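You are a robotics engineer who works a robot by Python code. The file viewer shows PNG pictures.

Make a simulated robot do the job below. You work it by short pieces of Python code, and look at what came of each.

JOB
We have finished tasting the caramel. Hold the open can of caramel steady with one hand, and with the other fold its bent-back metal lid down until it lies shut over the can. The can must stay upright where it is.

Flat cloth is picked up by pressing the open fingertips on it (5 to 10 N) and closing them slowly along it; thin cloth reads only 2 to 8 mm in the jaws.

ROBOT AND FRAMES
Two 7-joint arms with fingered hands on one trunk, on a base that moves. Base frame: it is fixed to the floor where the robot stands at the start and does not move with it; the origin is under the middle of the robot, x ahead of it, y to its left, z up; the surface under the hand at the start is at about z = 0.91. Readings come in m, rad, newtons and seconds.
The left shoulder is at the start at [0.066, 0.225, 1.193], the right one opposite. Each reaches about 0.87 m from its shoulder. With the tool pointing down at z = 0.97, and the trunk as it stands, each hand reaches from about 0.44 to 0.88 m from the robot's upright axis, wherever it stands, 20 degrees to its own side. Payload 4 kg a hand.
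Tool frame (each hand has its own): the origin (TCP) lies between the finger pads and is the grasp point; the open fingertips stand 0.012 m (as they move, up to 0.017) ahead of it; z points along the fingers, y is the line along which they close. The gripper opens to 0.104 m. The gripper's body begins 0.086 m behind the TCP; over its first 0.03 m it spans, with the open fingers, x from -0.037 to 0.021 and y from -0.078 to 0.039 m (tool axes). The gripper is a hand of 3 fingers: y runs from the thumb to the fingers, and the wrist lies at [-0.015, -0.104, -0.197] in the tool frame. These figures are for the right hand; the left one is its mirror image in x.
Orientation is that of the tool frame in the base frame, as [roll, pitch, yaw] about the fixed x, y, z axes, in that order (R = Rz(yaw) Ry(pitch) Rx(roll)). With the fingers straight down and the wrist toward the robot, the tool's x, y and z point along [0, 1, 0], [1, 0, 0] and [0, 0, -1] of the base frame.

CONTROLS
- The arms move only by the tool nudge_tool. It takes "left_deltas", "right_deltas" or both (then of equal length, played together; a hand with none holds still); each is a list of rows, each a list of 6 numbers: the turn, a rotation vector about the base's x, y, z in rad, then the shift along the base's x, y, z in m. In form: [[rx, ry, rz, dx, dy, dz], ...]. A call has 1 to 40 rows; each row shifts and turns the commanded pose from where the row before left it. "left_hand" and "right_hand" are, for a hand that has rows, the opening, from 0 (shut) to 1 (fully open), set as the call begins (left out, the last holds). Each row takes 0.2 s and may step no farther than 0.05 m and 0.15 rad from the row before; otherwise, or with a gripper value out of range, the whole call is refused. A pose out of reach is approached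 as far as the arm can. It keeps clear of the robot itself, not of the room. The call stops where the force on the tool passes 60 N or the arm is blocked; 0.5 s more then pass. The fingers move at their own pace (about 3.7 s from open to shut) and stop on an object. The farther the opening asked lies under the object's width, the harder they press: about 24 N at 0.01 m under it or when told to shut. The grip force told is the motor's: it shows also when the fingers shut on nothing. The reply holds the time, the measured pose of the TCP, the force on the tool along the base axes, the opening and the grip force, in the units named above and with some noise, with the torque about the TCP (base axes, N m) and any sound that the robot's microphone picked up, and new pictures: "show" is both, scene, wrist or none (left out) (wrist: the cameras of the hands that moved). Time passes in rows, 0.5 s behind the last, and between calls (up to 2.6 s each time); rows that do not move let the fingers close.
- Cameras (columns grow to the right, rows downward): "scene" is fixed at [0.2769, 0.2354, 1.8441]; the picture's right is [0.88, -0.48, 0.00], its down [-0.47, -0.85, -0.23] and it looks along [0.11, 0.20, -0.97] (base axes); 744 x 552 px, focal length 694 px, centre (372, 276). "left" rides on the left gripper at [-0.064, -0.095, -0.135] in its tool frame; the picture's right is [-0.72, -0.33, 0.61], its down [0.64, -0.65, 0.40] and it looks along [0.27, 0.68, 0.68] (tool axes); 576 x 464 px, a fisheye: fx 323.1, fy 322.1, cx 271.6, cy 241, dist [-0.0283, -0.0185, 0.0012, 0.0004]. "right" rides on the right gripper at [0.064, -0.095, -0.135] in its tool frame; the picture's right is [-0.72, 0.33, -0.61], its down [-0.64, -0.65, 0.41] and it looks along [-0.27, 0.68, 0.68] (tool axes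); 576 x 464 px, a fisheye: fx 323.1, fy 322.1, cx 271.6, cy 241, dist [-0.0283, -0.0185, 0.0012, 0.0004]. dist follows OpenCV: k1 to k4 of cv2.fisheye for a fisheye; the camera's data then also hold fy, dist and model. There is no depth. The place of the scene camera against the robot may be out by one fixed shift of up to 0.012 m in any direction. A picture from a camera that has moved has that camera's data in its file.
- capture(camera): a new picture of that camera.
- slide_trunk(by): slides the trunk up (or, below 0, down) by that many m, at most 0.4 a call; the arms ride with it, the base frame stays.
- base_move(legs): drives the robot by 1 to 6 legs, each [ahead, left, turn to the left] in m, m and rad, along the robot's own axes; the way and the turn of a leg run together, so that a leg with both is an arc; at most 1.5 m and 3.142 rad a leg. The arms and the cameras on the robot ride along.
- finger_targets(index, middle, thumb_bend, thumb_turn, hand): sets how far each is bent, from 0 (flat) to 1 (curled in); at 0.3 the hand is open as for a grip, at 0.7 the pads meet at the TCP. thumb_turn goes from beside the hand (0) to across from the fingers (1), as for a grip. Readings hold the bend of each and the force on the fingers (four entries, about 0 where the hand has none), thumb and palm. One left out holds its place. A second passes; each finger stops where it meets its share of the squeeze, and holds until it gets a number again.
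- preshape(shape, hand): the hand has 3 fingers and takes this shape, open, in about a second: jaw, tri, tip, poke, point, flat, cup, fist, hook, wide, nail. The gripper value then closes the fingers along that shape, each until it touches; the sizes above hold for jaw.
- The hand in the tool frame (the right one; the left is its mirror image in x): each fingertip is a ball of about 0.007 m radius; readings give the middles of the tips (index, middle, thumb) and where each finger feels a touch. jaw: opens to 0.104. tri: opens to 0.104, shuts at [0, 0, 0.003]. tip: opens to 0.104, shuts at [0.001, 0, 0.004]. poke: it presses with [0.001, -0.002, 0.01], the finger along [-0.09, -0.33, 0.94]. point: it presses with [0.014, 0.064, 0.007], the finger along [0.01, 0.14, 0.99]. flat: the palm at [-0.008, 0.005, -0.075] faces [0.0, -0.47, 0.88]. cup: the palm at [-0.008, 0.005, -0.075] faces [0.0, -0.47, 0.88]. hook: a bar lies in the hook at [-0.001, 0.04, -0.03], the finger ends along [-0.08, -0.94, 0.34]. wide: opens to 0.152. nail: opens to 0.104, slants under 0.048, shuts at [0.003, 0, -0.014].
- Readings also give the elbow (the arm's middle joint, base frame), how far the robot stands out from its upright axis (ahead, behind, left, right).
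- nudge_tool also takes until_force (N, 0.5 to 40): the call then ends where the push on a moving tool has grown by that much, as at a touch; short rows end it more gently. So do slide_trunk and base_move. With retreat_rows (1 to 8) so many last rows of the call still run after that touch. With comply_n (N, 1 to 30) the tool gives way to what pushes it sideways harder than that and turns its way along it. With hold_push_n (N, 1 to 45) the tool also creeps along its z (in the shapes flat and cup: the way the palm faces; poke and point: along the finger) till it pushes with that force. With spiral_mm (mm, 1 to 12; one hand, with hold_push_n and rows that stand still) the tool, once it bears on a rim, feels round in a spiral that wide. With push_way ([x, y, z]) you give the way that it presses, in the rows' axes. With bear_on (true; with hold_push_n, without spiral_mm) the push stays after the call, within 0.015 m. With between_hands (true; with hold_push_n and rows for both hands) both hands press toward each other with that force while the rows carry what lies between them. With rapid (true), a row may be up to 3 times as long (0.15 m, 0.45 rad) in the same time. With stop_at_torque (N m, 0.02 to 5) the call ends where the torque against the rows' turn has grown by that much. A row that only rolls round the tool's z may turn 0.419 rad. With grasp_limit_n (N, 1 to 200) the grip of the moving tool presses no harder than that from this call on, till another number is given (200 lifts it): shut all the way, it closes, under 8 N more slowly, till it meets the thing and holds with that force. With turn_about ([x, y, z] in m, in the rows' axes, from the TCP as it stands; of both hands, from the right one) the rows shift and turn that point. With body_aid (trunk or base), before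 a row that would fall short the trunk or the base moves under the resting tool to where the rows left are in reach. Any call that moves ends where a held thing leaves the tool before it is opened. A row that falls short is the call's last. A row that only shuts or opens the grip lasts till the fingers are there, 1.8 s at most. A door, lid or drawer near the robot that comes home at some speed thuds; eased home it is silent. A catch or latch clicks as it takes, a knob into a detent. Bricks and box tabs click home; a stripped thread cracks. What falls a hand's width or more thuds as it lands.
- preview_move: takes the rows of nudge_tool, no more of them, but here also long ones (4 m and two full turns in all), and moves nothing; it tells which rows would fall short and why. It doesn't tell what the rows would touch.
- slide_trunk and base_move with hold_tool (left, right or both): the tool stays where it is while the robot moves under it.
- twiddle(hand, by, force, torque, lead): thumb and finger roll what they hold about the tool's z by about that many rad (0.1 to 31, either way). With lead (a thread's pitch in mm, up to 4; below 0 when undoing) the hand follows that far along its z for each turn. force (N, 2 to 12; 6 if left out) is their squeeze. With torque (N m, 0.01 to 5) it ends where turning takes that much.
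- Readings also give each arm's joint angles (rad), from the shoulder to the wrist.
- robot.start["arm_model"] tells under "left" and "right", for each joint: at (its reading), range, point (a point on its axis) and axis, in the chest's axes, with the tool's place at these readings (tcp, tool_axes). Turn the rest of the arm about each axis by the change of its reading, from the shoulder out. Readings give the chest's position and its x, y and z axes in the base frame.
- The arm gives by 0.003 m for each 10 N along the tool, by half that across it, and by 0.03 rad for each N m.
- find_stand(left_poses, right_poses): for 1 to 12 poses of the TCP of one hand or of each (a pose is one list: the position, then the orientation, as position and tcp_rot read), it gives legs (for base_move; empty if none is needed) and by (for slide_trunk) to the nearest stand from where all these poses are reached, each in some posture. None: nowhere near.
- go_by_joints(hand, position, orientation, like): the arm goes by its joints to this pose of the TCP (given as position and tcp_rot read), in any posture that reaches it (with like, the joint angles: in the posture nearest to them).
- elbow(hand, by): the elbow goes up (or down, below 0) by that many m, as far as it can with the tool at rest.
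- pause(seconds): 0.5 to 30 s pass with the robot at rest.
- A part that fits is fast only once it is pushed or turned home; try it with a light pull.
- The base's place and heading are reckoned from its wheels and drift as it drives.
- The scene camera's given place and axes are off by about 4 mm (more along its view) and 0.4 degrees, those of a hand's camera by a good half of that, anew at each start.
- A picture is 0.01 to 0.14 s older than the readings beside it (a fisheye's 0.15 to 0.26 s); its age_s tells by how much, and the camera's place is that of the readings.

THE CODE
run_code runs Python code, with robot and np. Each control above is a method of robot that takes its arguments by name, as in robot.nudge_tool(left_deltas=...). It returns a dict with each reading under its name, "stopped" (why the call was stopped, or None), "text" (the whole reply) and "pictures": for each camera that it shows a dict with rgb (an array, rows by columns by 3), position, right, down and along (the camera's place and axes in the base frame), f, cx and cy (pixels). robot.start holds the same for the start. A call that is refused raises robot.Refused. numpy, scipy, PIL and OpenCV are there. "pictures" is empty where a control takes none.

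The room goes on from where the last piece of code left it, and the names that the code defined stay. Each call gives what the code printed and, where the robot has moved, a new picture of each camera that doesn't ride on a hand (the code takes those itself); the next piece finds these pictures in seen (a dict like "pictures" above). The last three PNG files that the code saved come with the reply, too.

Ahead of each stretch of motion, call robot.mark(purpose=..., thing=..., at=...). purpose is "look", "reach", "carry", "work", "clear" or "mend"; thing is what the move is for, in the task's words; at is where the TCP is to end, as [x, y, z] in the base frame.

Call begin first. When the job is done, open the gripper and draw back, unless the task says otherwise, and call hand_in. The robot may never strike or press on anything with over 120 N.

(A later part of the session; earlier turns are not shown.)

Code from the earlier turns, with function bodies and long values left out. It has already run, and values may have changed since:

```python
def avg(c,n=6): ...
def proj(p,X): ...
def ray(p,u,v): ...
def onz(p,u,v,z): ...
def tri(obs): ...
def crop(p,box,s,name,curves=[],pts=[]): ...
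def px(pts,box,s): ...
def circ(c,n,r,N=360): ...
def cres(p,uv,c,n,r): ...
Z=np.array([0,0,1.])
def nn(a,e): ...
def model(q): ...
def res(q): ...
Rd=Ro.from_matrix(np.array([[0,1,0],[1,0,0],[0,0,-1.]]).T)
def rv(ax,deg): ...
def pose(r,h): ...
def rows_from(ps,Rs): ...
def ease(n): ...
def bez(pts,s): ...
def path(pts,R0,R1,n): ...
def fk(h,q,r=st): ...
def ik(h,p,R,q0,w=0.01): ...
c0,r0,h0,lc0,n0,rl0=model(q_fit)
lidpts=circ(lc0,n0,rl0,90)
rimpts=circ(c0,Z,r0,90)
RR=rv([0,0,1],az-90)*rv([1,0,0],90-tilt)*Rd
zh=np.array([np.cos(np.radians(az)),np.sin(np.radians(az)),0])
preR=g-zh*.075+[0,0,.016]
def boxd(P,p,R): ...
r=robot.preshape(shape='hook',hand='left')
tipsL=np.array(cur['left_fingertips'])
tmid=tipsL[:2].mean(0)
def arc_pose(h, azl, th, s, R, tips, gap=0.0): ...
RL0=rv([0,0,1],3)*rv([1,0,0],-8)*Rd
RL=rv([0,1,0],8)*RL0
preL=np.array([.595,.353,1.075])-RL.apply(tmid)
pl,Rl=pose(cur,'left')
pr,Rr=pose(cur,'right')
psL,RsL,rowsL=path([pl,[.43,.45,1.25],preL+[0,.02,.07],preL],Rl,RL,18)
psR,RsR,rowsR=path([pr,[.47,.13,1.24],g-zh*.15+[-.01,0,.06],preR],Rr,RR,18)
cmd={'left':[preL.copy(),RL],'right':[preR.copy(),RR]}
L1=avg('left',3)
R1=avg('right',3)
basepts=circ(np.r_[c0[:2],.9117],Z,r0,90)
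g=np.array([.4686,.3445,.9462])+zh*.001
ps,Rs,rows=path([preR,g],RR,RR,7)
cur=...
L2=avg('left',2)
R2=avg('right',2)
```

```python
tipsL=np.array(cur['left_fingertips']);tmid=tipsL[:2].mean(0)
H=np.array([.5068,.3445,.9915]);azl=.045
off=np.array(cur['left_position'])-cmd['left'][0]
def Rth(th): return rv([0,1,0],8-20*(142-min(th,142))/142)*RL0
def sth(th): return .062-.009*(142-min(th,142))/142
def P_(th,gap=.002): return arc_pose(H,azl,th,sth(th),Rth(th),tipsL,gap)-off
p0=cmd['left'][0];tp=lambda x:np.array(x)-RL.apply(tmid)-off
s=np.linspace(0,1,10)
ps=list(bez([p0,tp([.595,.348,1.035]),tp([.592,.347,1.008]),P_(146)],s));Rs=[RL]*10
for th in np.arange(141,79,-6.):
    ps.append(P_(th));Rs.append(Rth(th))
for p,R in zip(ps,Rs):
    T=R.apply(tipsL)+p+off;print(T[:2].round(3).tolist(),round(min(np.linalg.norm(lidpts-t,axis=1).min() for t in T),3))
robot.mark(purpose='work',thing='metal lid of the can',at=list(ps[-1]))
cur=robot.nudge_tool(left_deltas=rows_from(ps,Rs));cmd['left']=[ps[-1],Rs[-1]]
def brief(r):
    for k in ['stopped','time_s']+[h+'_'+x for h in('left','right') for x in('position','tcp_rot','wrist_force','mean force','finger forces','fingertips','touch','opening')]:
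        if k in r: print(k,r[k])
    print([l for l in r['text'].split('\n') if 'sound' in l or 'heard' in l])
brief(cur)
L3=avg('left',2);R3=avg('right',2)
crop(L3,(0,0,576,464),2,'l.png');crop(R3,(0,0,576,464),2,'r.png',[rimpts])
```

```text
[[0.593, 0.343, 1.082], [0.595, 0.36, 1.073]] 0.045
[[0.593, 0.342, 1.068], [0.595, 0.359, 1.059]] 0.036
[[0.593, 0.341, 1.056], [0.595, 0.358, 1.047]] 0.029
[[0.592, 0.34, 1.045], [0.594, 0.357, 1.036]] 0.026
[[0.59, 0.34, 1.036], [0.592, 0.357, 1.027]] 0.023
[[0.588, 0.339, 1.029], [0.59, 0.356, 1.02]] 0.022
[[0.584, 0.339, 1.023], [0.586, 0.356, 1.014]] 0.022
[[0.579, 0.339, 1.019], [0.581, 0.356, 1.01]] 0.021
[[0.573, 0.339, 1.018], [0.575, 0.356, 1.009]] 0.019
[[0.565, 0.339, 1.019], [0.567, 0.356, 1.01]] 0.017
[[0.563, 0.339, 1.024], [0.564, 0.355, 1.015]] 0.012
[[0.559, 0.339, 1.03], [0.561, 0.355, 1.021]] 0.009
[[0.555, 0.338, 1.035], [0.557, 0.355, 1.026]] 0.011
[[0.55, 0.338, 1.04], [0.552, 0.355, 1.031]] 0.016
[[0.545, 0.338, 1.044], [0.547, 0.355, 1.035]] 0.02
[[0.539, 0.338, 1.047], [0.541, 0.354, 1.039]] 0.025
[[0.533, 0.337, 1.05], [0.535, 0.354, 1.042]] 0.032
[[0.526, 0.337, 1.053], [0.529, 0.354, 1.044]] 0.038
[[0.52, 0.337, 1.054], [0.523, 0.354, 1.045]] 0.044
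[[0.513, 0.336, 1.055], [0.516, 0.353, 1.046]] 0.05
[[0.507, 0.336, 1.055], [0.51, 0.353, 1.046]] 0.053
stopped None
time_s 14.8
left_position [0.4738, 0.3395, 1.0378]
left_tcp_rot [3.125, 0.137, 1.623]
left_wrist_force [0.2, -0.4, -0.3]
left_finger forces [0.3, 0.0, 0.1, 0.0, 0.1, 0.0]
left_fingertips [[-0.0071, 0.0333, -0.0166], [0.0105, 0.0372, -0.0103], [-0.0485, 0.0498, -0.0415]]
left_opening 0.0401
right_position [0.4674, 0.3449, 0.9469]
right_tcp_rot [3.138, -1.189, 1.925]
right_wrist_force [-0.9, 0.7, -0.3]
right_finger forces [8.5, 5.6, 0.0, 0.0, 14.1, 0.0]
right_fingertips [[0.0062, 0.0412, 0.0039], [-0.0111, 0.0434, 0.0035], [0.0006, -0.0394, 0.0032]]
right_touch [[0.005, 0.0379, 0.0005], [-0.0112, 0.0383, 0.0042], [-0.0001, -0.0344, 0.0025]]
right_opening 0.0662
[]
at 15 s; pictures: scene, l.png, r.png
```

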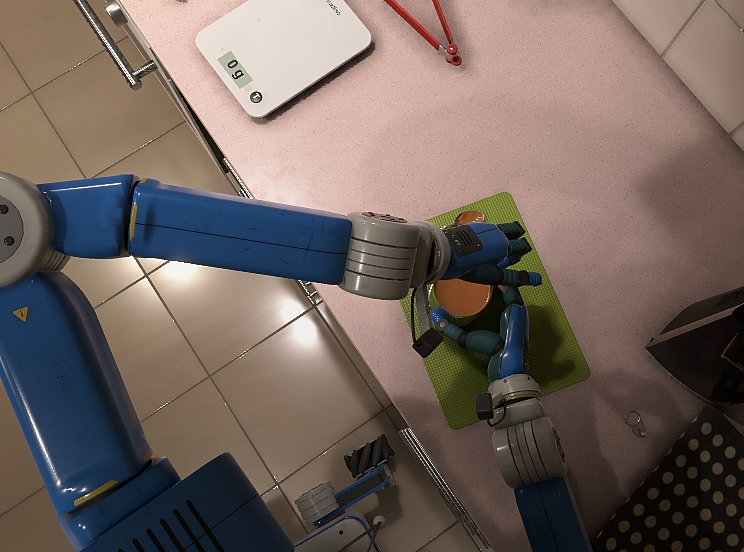

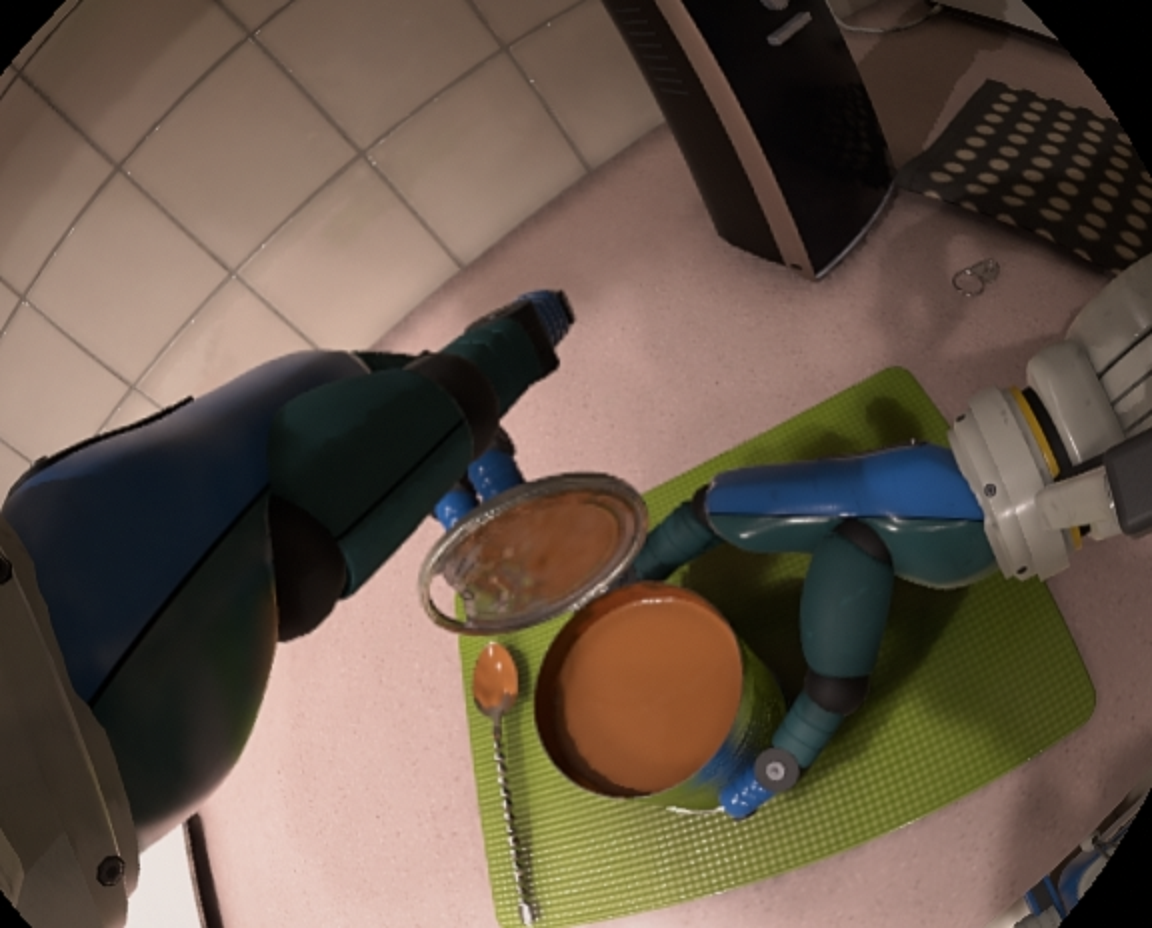

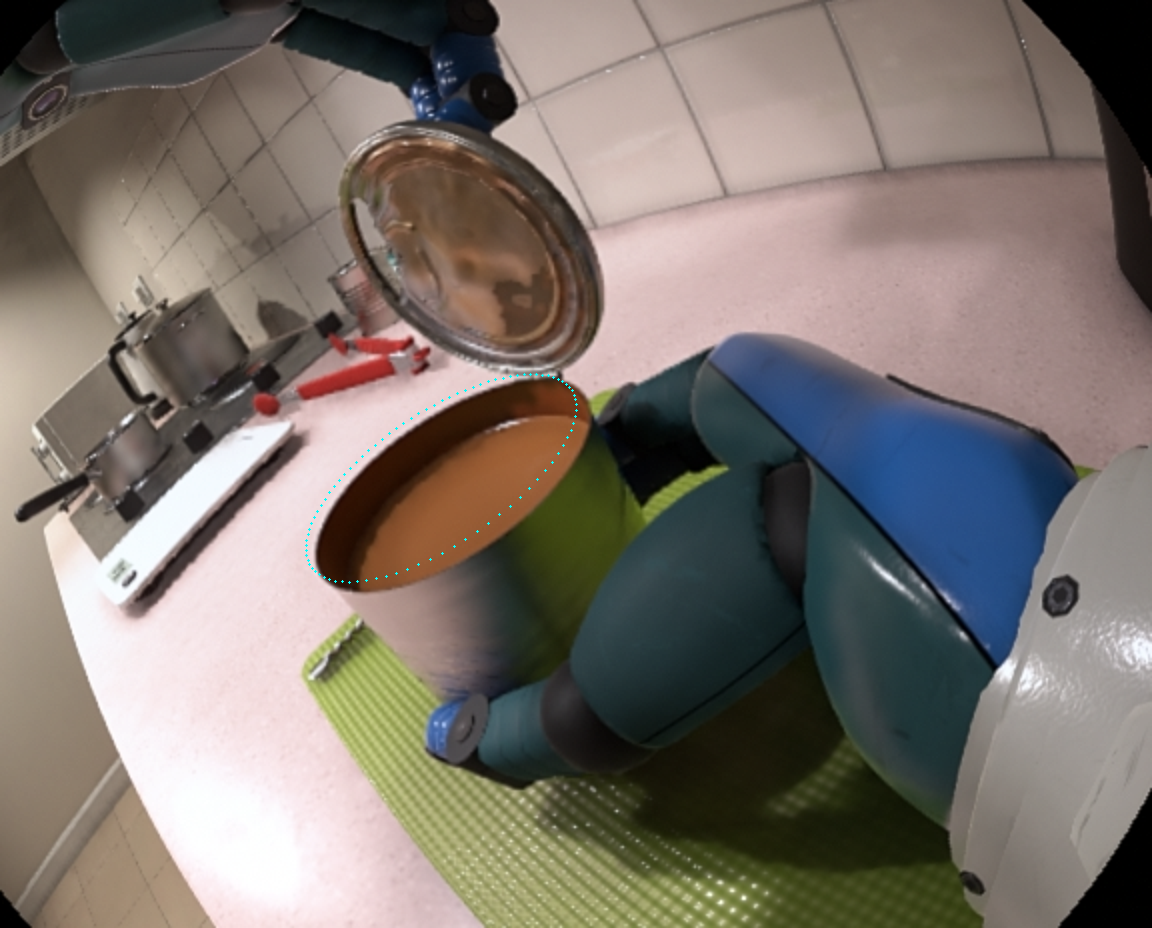

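```python
ps=[cmd['left'][0]];Rs=[cmd['left'][1]]
for th in list(np.arange(76,14,-5.))+[12,9,6,4,2,0,-1.5,-3,-4.5,-6]:
    ps.append(P_(th));Rs.append(Rth(th))
robot.mark(purpose='work',thing='metal lid of the can',at=list(P_(0)))
cur=robot.nudge_tool(left_deltas=rows_from(ps,Rs),until_force=5)
print(cur['text'])
p,R=pose(cur,'left');print(R.apply(cur['left_fingertips'])+p)
L4=avg('left',2);R4=avg('right',2)
crop(L4,(0,0,576,464),2,'l.png');crop(R4,(110,120,370,340),4,'r.png')
```

```text
time_s: 19.4
left_position: [0.4236, 0.337, 0.9888]
left_tcp_rot: [2.925, 0.143, 1.594]
left_wrist_force: [-0.3, 0.2, 0.5]
left_wrist_torque: [0.01, -0.01, 0.04]
left_opening: 0.04
left_gripper_force: 0.0
left_shape: hook
left_bend: [0.59, 0.53, 0.73, 0.14]
left_finger forces: [0.0, 1.1, 0.0, 0.1, 0.0, 0.1]
left_fingertips: [[-0.0071, 0.0333, -0.0166], [0.0105, 0.0372, -0.0103], [-0.0485, 0.0498, -0.0415]]
left_touch: [-, [0.0136, 0.0327, -0.0033], -]
left_joint angles: [-0.644, 1.421, 0.48, 2.478, 0.853, -0.836, 0.967]
left_elbow: [0.0018, 0.5388, 1.1697]
right_position: [0.4673, 0.3447, 0.9469]
right_tcp_rot: [-3.14, -1.188, 1.92]
right_wrist_force: [-0.6, -0.1, -0.4]
right_wrist_torque: [-0.04, 0.03, -0.02]
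right_opening: 0.0661
right_gripper_force: 15.0
right_shape: jaw
right_bend: [0.44, 0.42, 0.46, 1.0]
right_finger forces: [8.8, 5.7, 0.1, 0.1, 14.0, 0.0]
right_fingertips: [[0.0062, 0.0412, 0.0039], [-0.0111, 0.0434, 0.0035], [0.0006, -0.0394, 0.0032]]
right_touch: [[0.0045, 0.0379, -0.0007], [-0.0105, 0.0378, 0.0035], [-0.0008, -0.0358, 0.0032]]
right_joint angles: [0.951, 0.08, -1.161, 1.398, -2.581, 0.372, -1.459]
right_elbow: [0.3427, -0.1841, 1.0091]
left joints allow a turn about the tool's z of: [0.349, -0.175]
trunk travel left (down, up): [-0.607, 0.333]
robot x, y, heading: [-0.0045, -0.0021, -0.001]
stands out: [0.547, 0.307, 0.614, 0.295]
chest position: [0.0017, 0.0035, 1.1917]
chest axes: [[1.0, 0.0, -0.0017], [0.0, 1.0, -0.0022], [0.0017, 0.0022, 1.0]]
heard: thud
stopped in row 20 (left hand): the force on the tool changed by as much as was asked; the commanded pose now lies on the row's line, as far along as the tool got
[[0.45263255 0.33397556 1.01294174]
 [0.45740732 0.35075381 1.00517308]
 [0.46425166 0.29722883 1.0464215 ]]
at 19 s; pictures: scene, l.png, r.png
```

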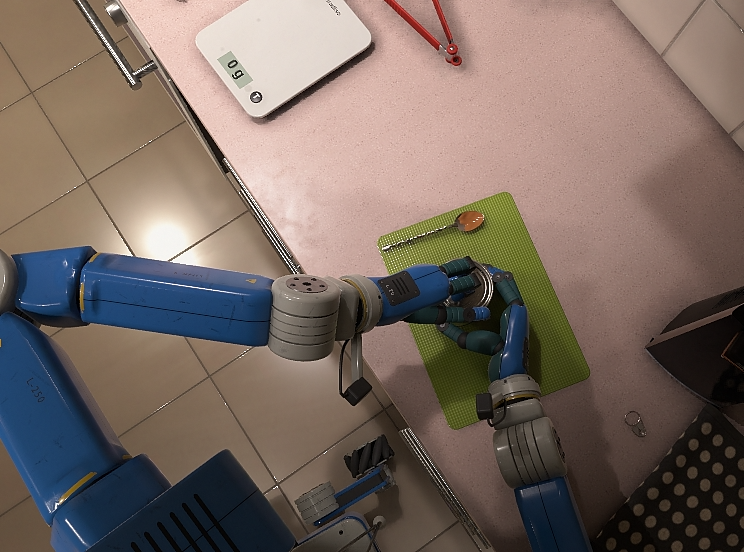

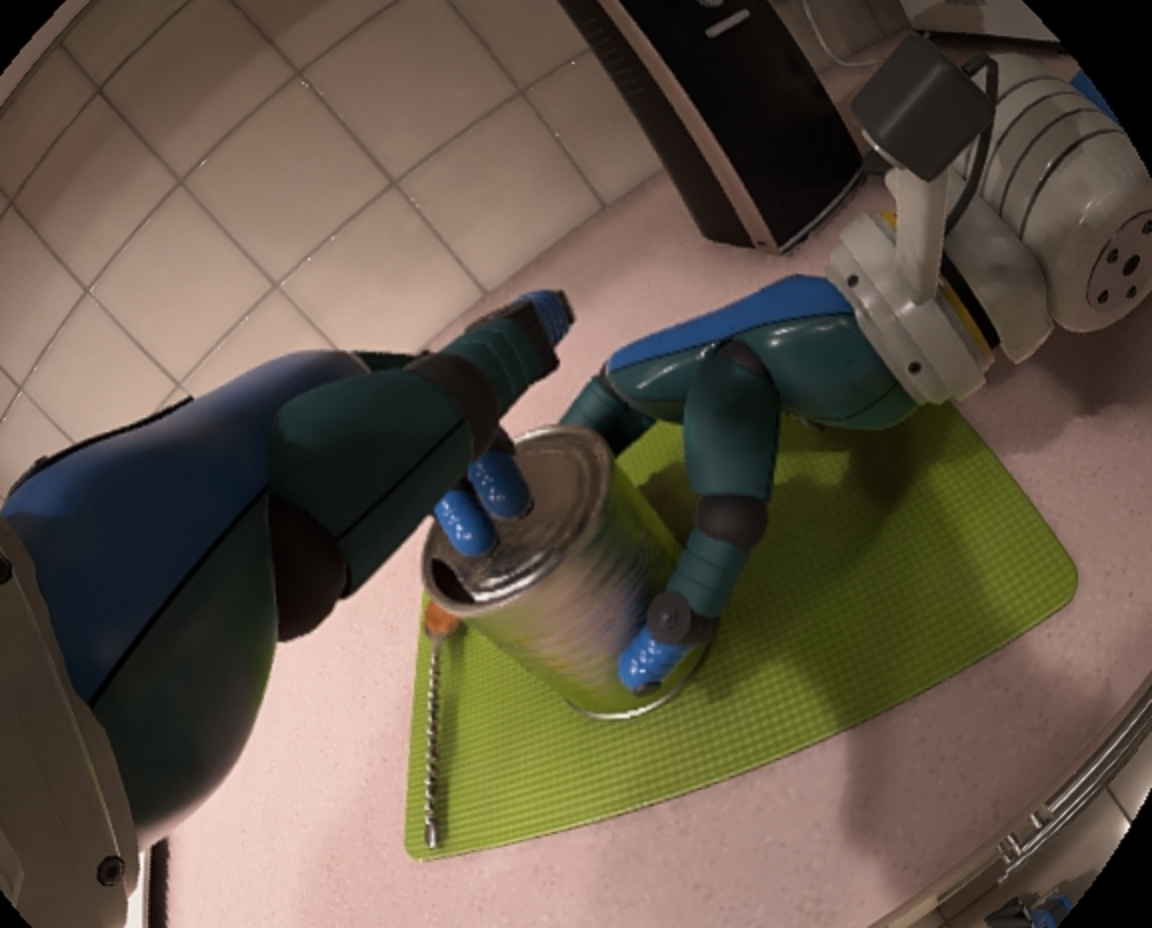

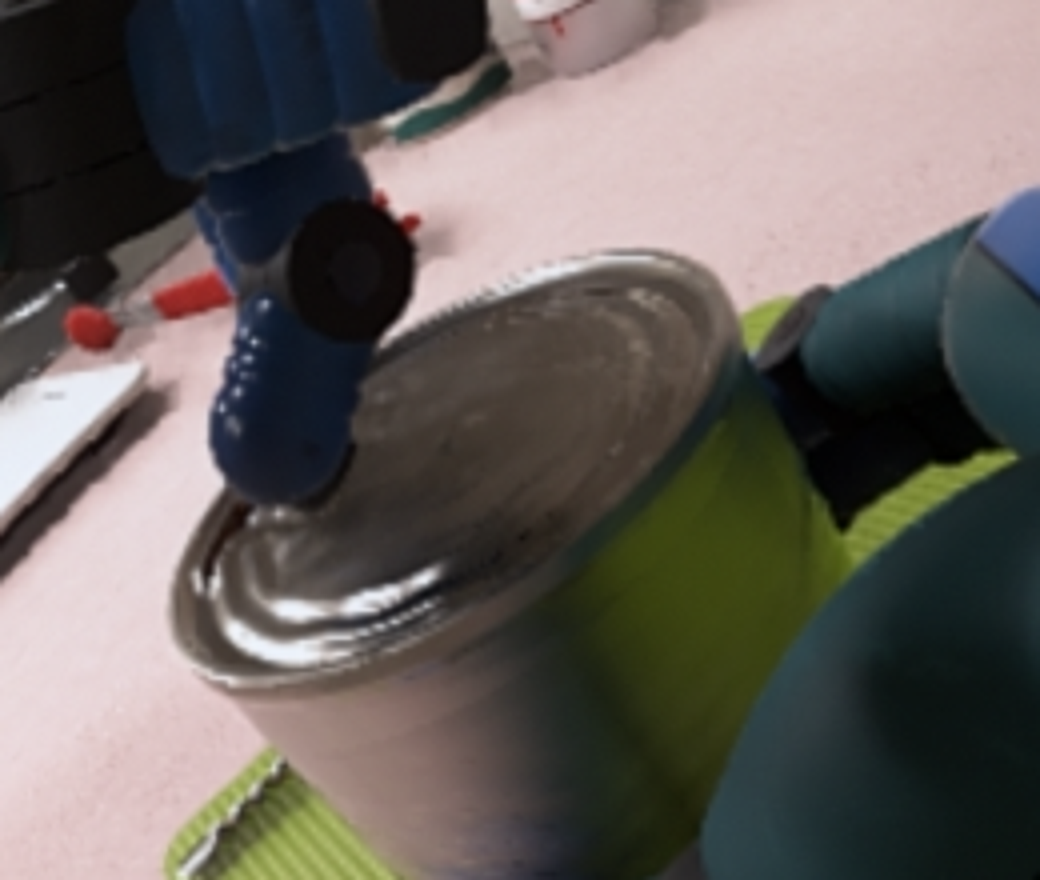

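```python
p,R=pose(cur,'left');end=p+[.0,.13,.13]
ps,Rs,rows=path([p,p+[0,0,.08],end],R,R,10)
print(robot.preview_move(left_deltas=rows)['text'].split('\n')[0])
robot.mark(purpose='clear',thing='metal lid of the can',at=list(end))
cur=robot.nudge_tool(left_deltas=rows);brief(cur)
L5=avg('left',2);R5=avg('right',3)
crop(L5,(0,0,576,464),2,'l.png');crop(R5,(110,120,370,340),4,'r.png')
```

```text
every row is in reach
stopped None
time_s 22.0
left_position [0.4207, 0.4645, 1.1169]
left_tcp_rot [2.927, 0.148, 1.594]
left_wrist_force [0.4, 0.1, 0.6]
left_finger forces [0.0, 0.1, 0.0, 0.0, 0.0, 0.0]
left_fingertips [[-0.0071, 0.0333, -0.0166], [0.0105, 0.0372, -0.0103], [-0.0485, 0.0498, -0.0415]]
left_opening 0.0401
right_position [0.4674, 0.3447, 0.9467]
right_tcp_rot [3.138, -1.188, 1.925]
right_wrist_force [0.7, 0.4, 0.1]
right_finger forces [9.2, 5.4, 0.1, 0.1, 14.1, 0.0]
right_fingertips [[0.0062, 0.0412, 0.0039], [-0.0111, 0.0434, 0.0035], [0.0006, -0.0394, 0.0032]]
right_touch [[0.0064, 0.0375, 0.0005], [-0.0107, 0.0385, 0.0042], [-0.0002, -0.0352, 0.0019]]
right_opening 0.0654
[]
at 22 s; pictures: scene, l.png, r.png
```

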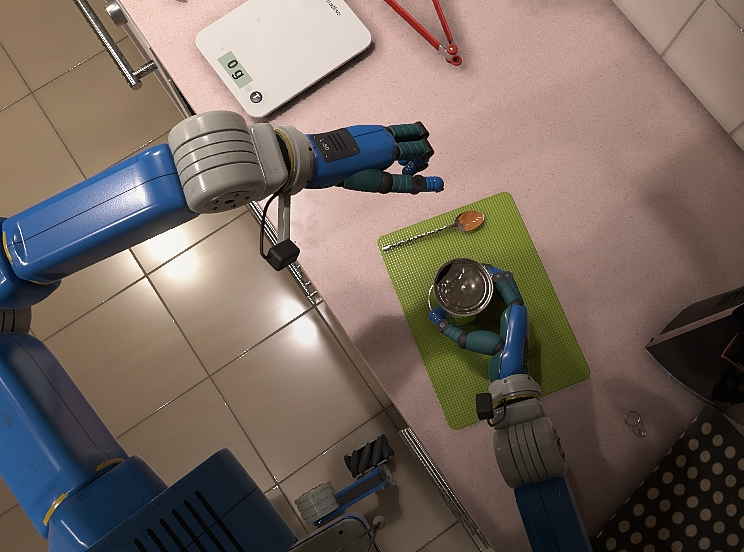

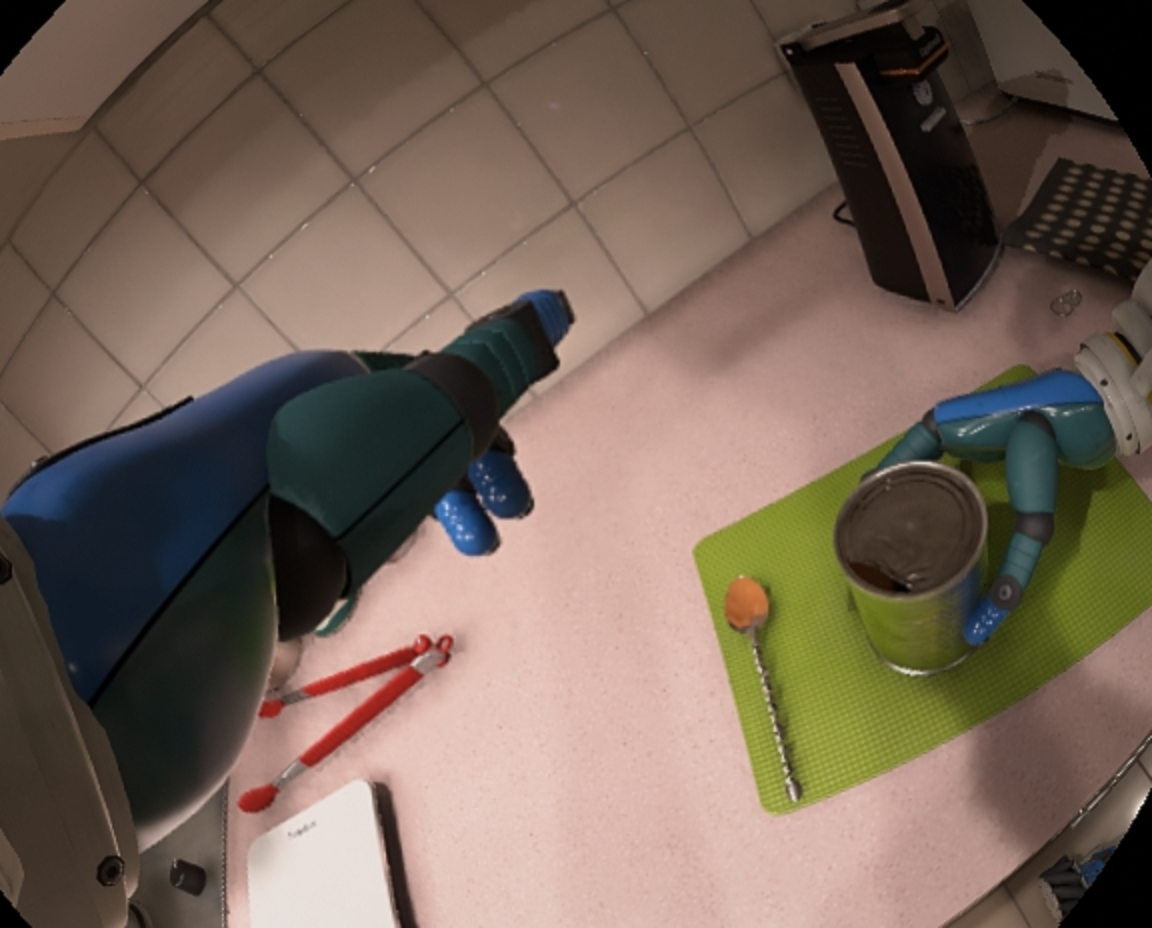

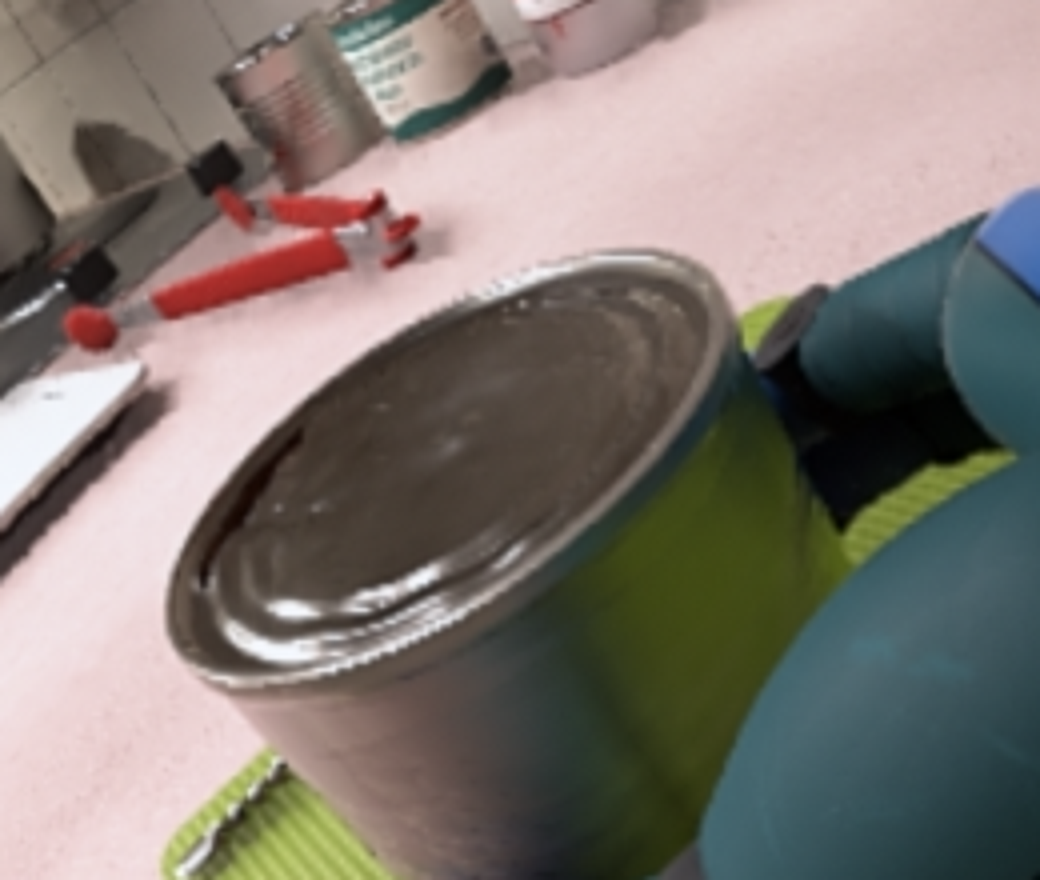

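```python
end=g-zh*.14+[-.02,0,.10]
ps,Rs,rows=path([g,g-zh*.07+[0,0,.015],g-zh*.13+[0,0,.04],end],RR,RR,10)
print(robot.preview_move(right_deltas=rows)['text'].split('\n')[0],end)
robot.mark(purpose='clear',thing='can of caramel',at=list(end))
cur=robot.nudge_tool(right_deltas=[[0]*6],right_hand=1.0);print(cur['right_opening'],cur['right_finger forces'])
if cur['right_opening']>.092:
    cur=robot.nudge_tool(right_deltas=rows)
brief(cur)
S6=avg('scene',3);R6=avg('right',3)
crop(S6,(360,170,600,380),4,'s.png');crop(R6,(0,0,576,464),2,'r.png',[basepts])
```

```text
every row is in reach [0.4961408  0.21388273 1.0462    ]
0.0978 [0.0, 0.1, 0.0, 0.0, 0.0, 0.1]
stopped None
time_s 26.2
left_position [0.4208, 0.4642, 1.1168]
left_tcp_rot [2.927, 0.146, 1.595]
left_wrist_force [0.0, 0.7, 0.2]
left_finger forces [0.0, 0.0, 0.1, 0.0, 0.1, 0.0]
left_fingertips [[-0.0071, 0.0333, -0.0166], [0.0105, 0.0372, -0.0103], [-0.0485, 0.0498, -0.0415]]
left_opening 0.0401
right_position [0.4943, 0.212, 1.0482]
right_tcp_rot [3.138, -1.189, 1.925]
right_wrist_force [-0.8, -0.9, 0.0]
right_finger forces [0.0, 0.0, 0.0, 0.0, 0.0, 0.0]
right_fingertips [[0.0059, 0.0586, 0.0034], [-0.0108, 0.0591, 0.0048], [-0.0005, -0.0594, 0.001]]
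right_opening 0.0978
[]
at 29 s; pictures: scene, s.png, r.png
```

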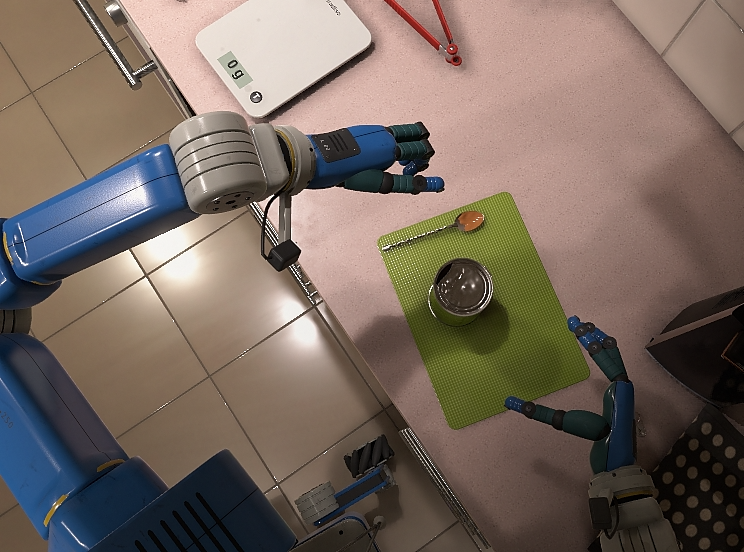

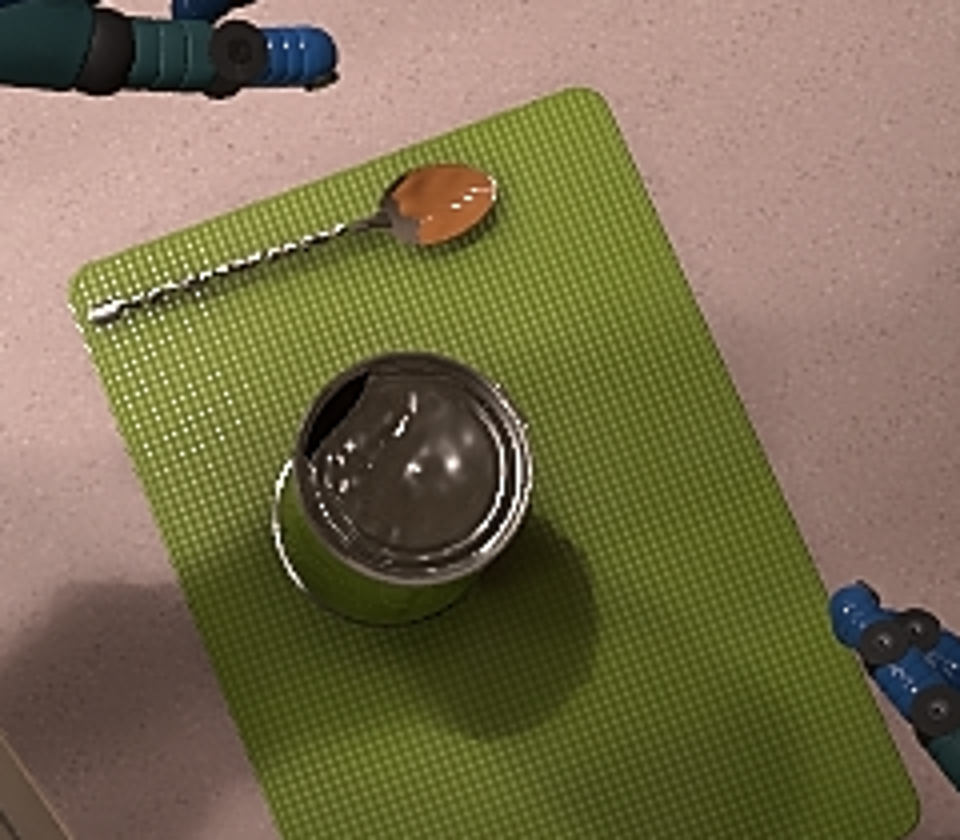

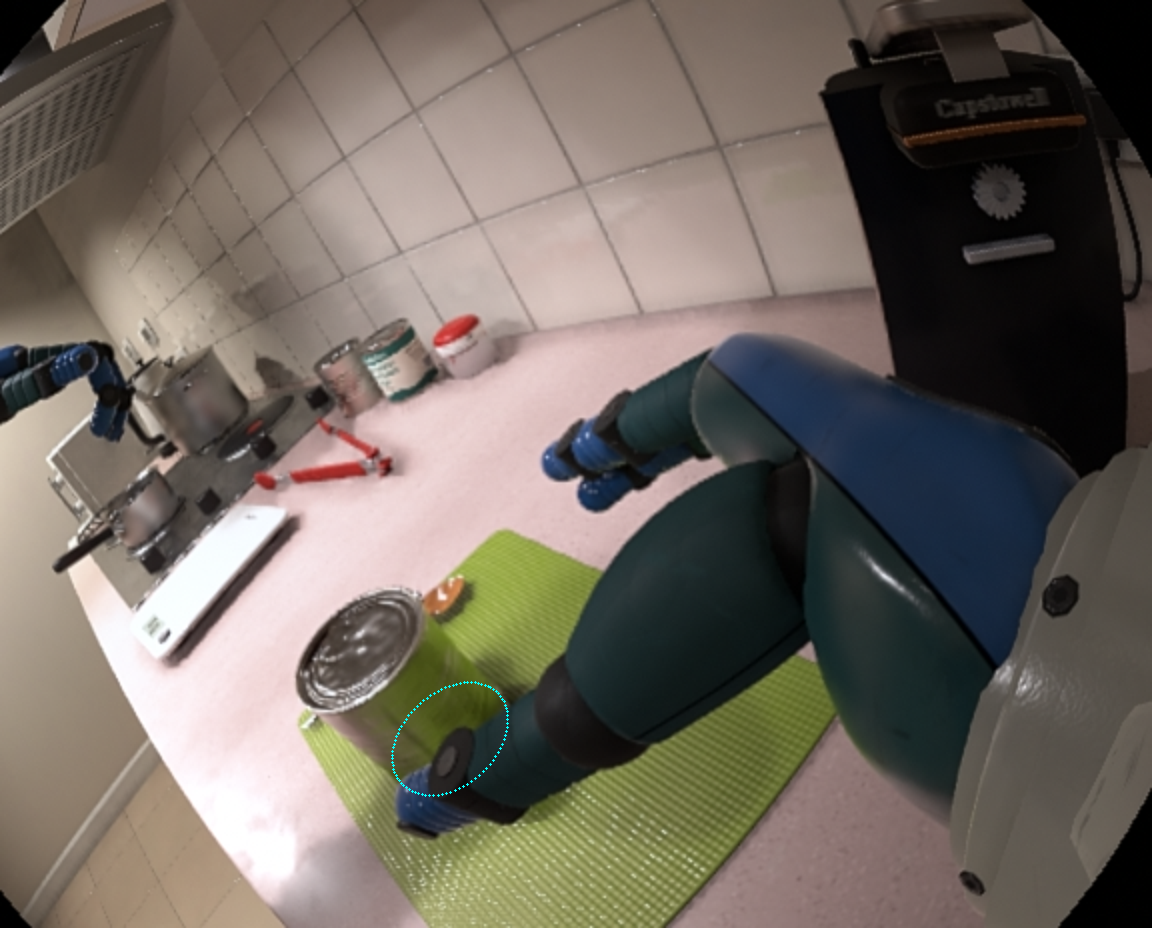

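Request:
hand_in()

```text
Handed in.
```

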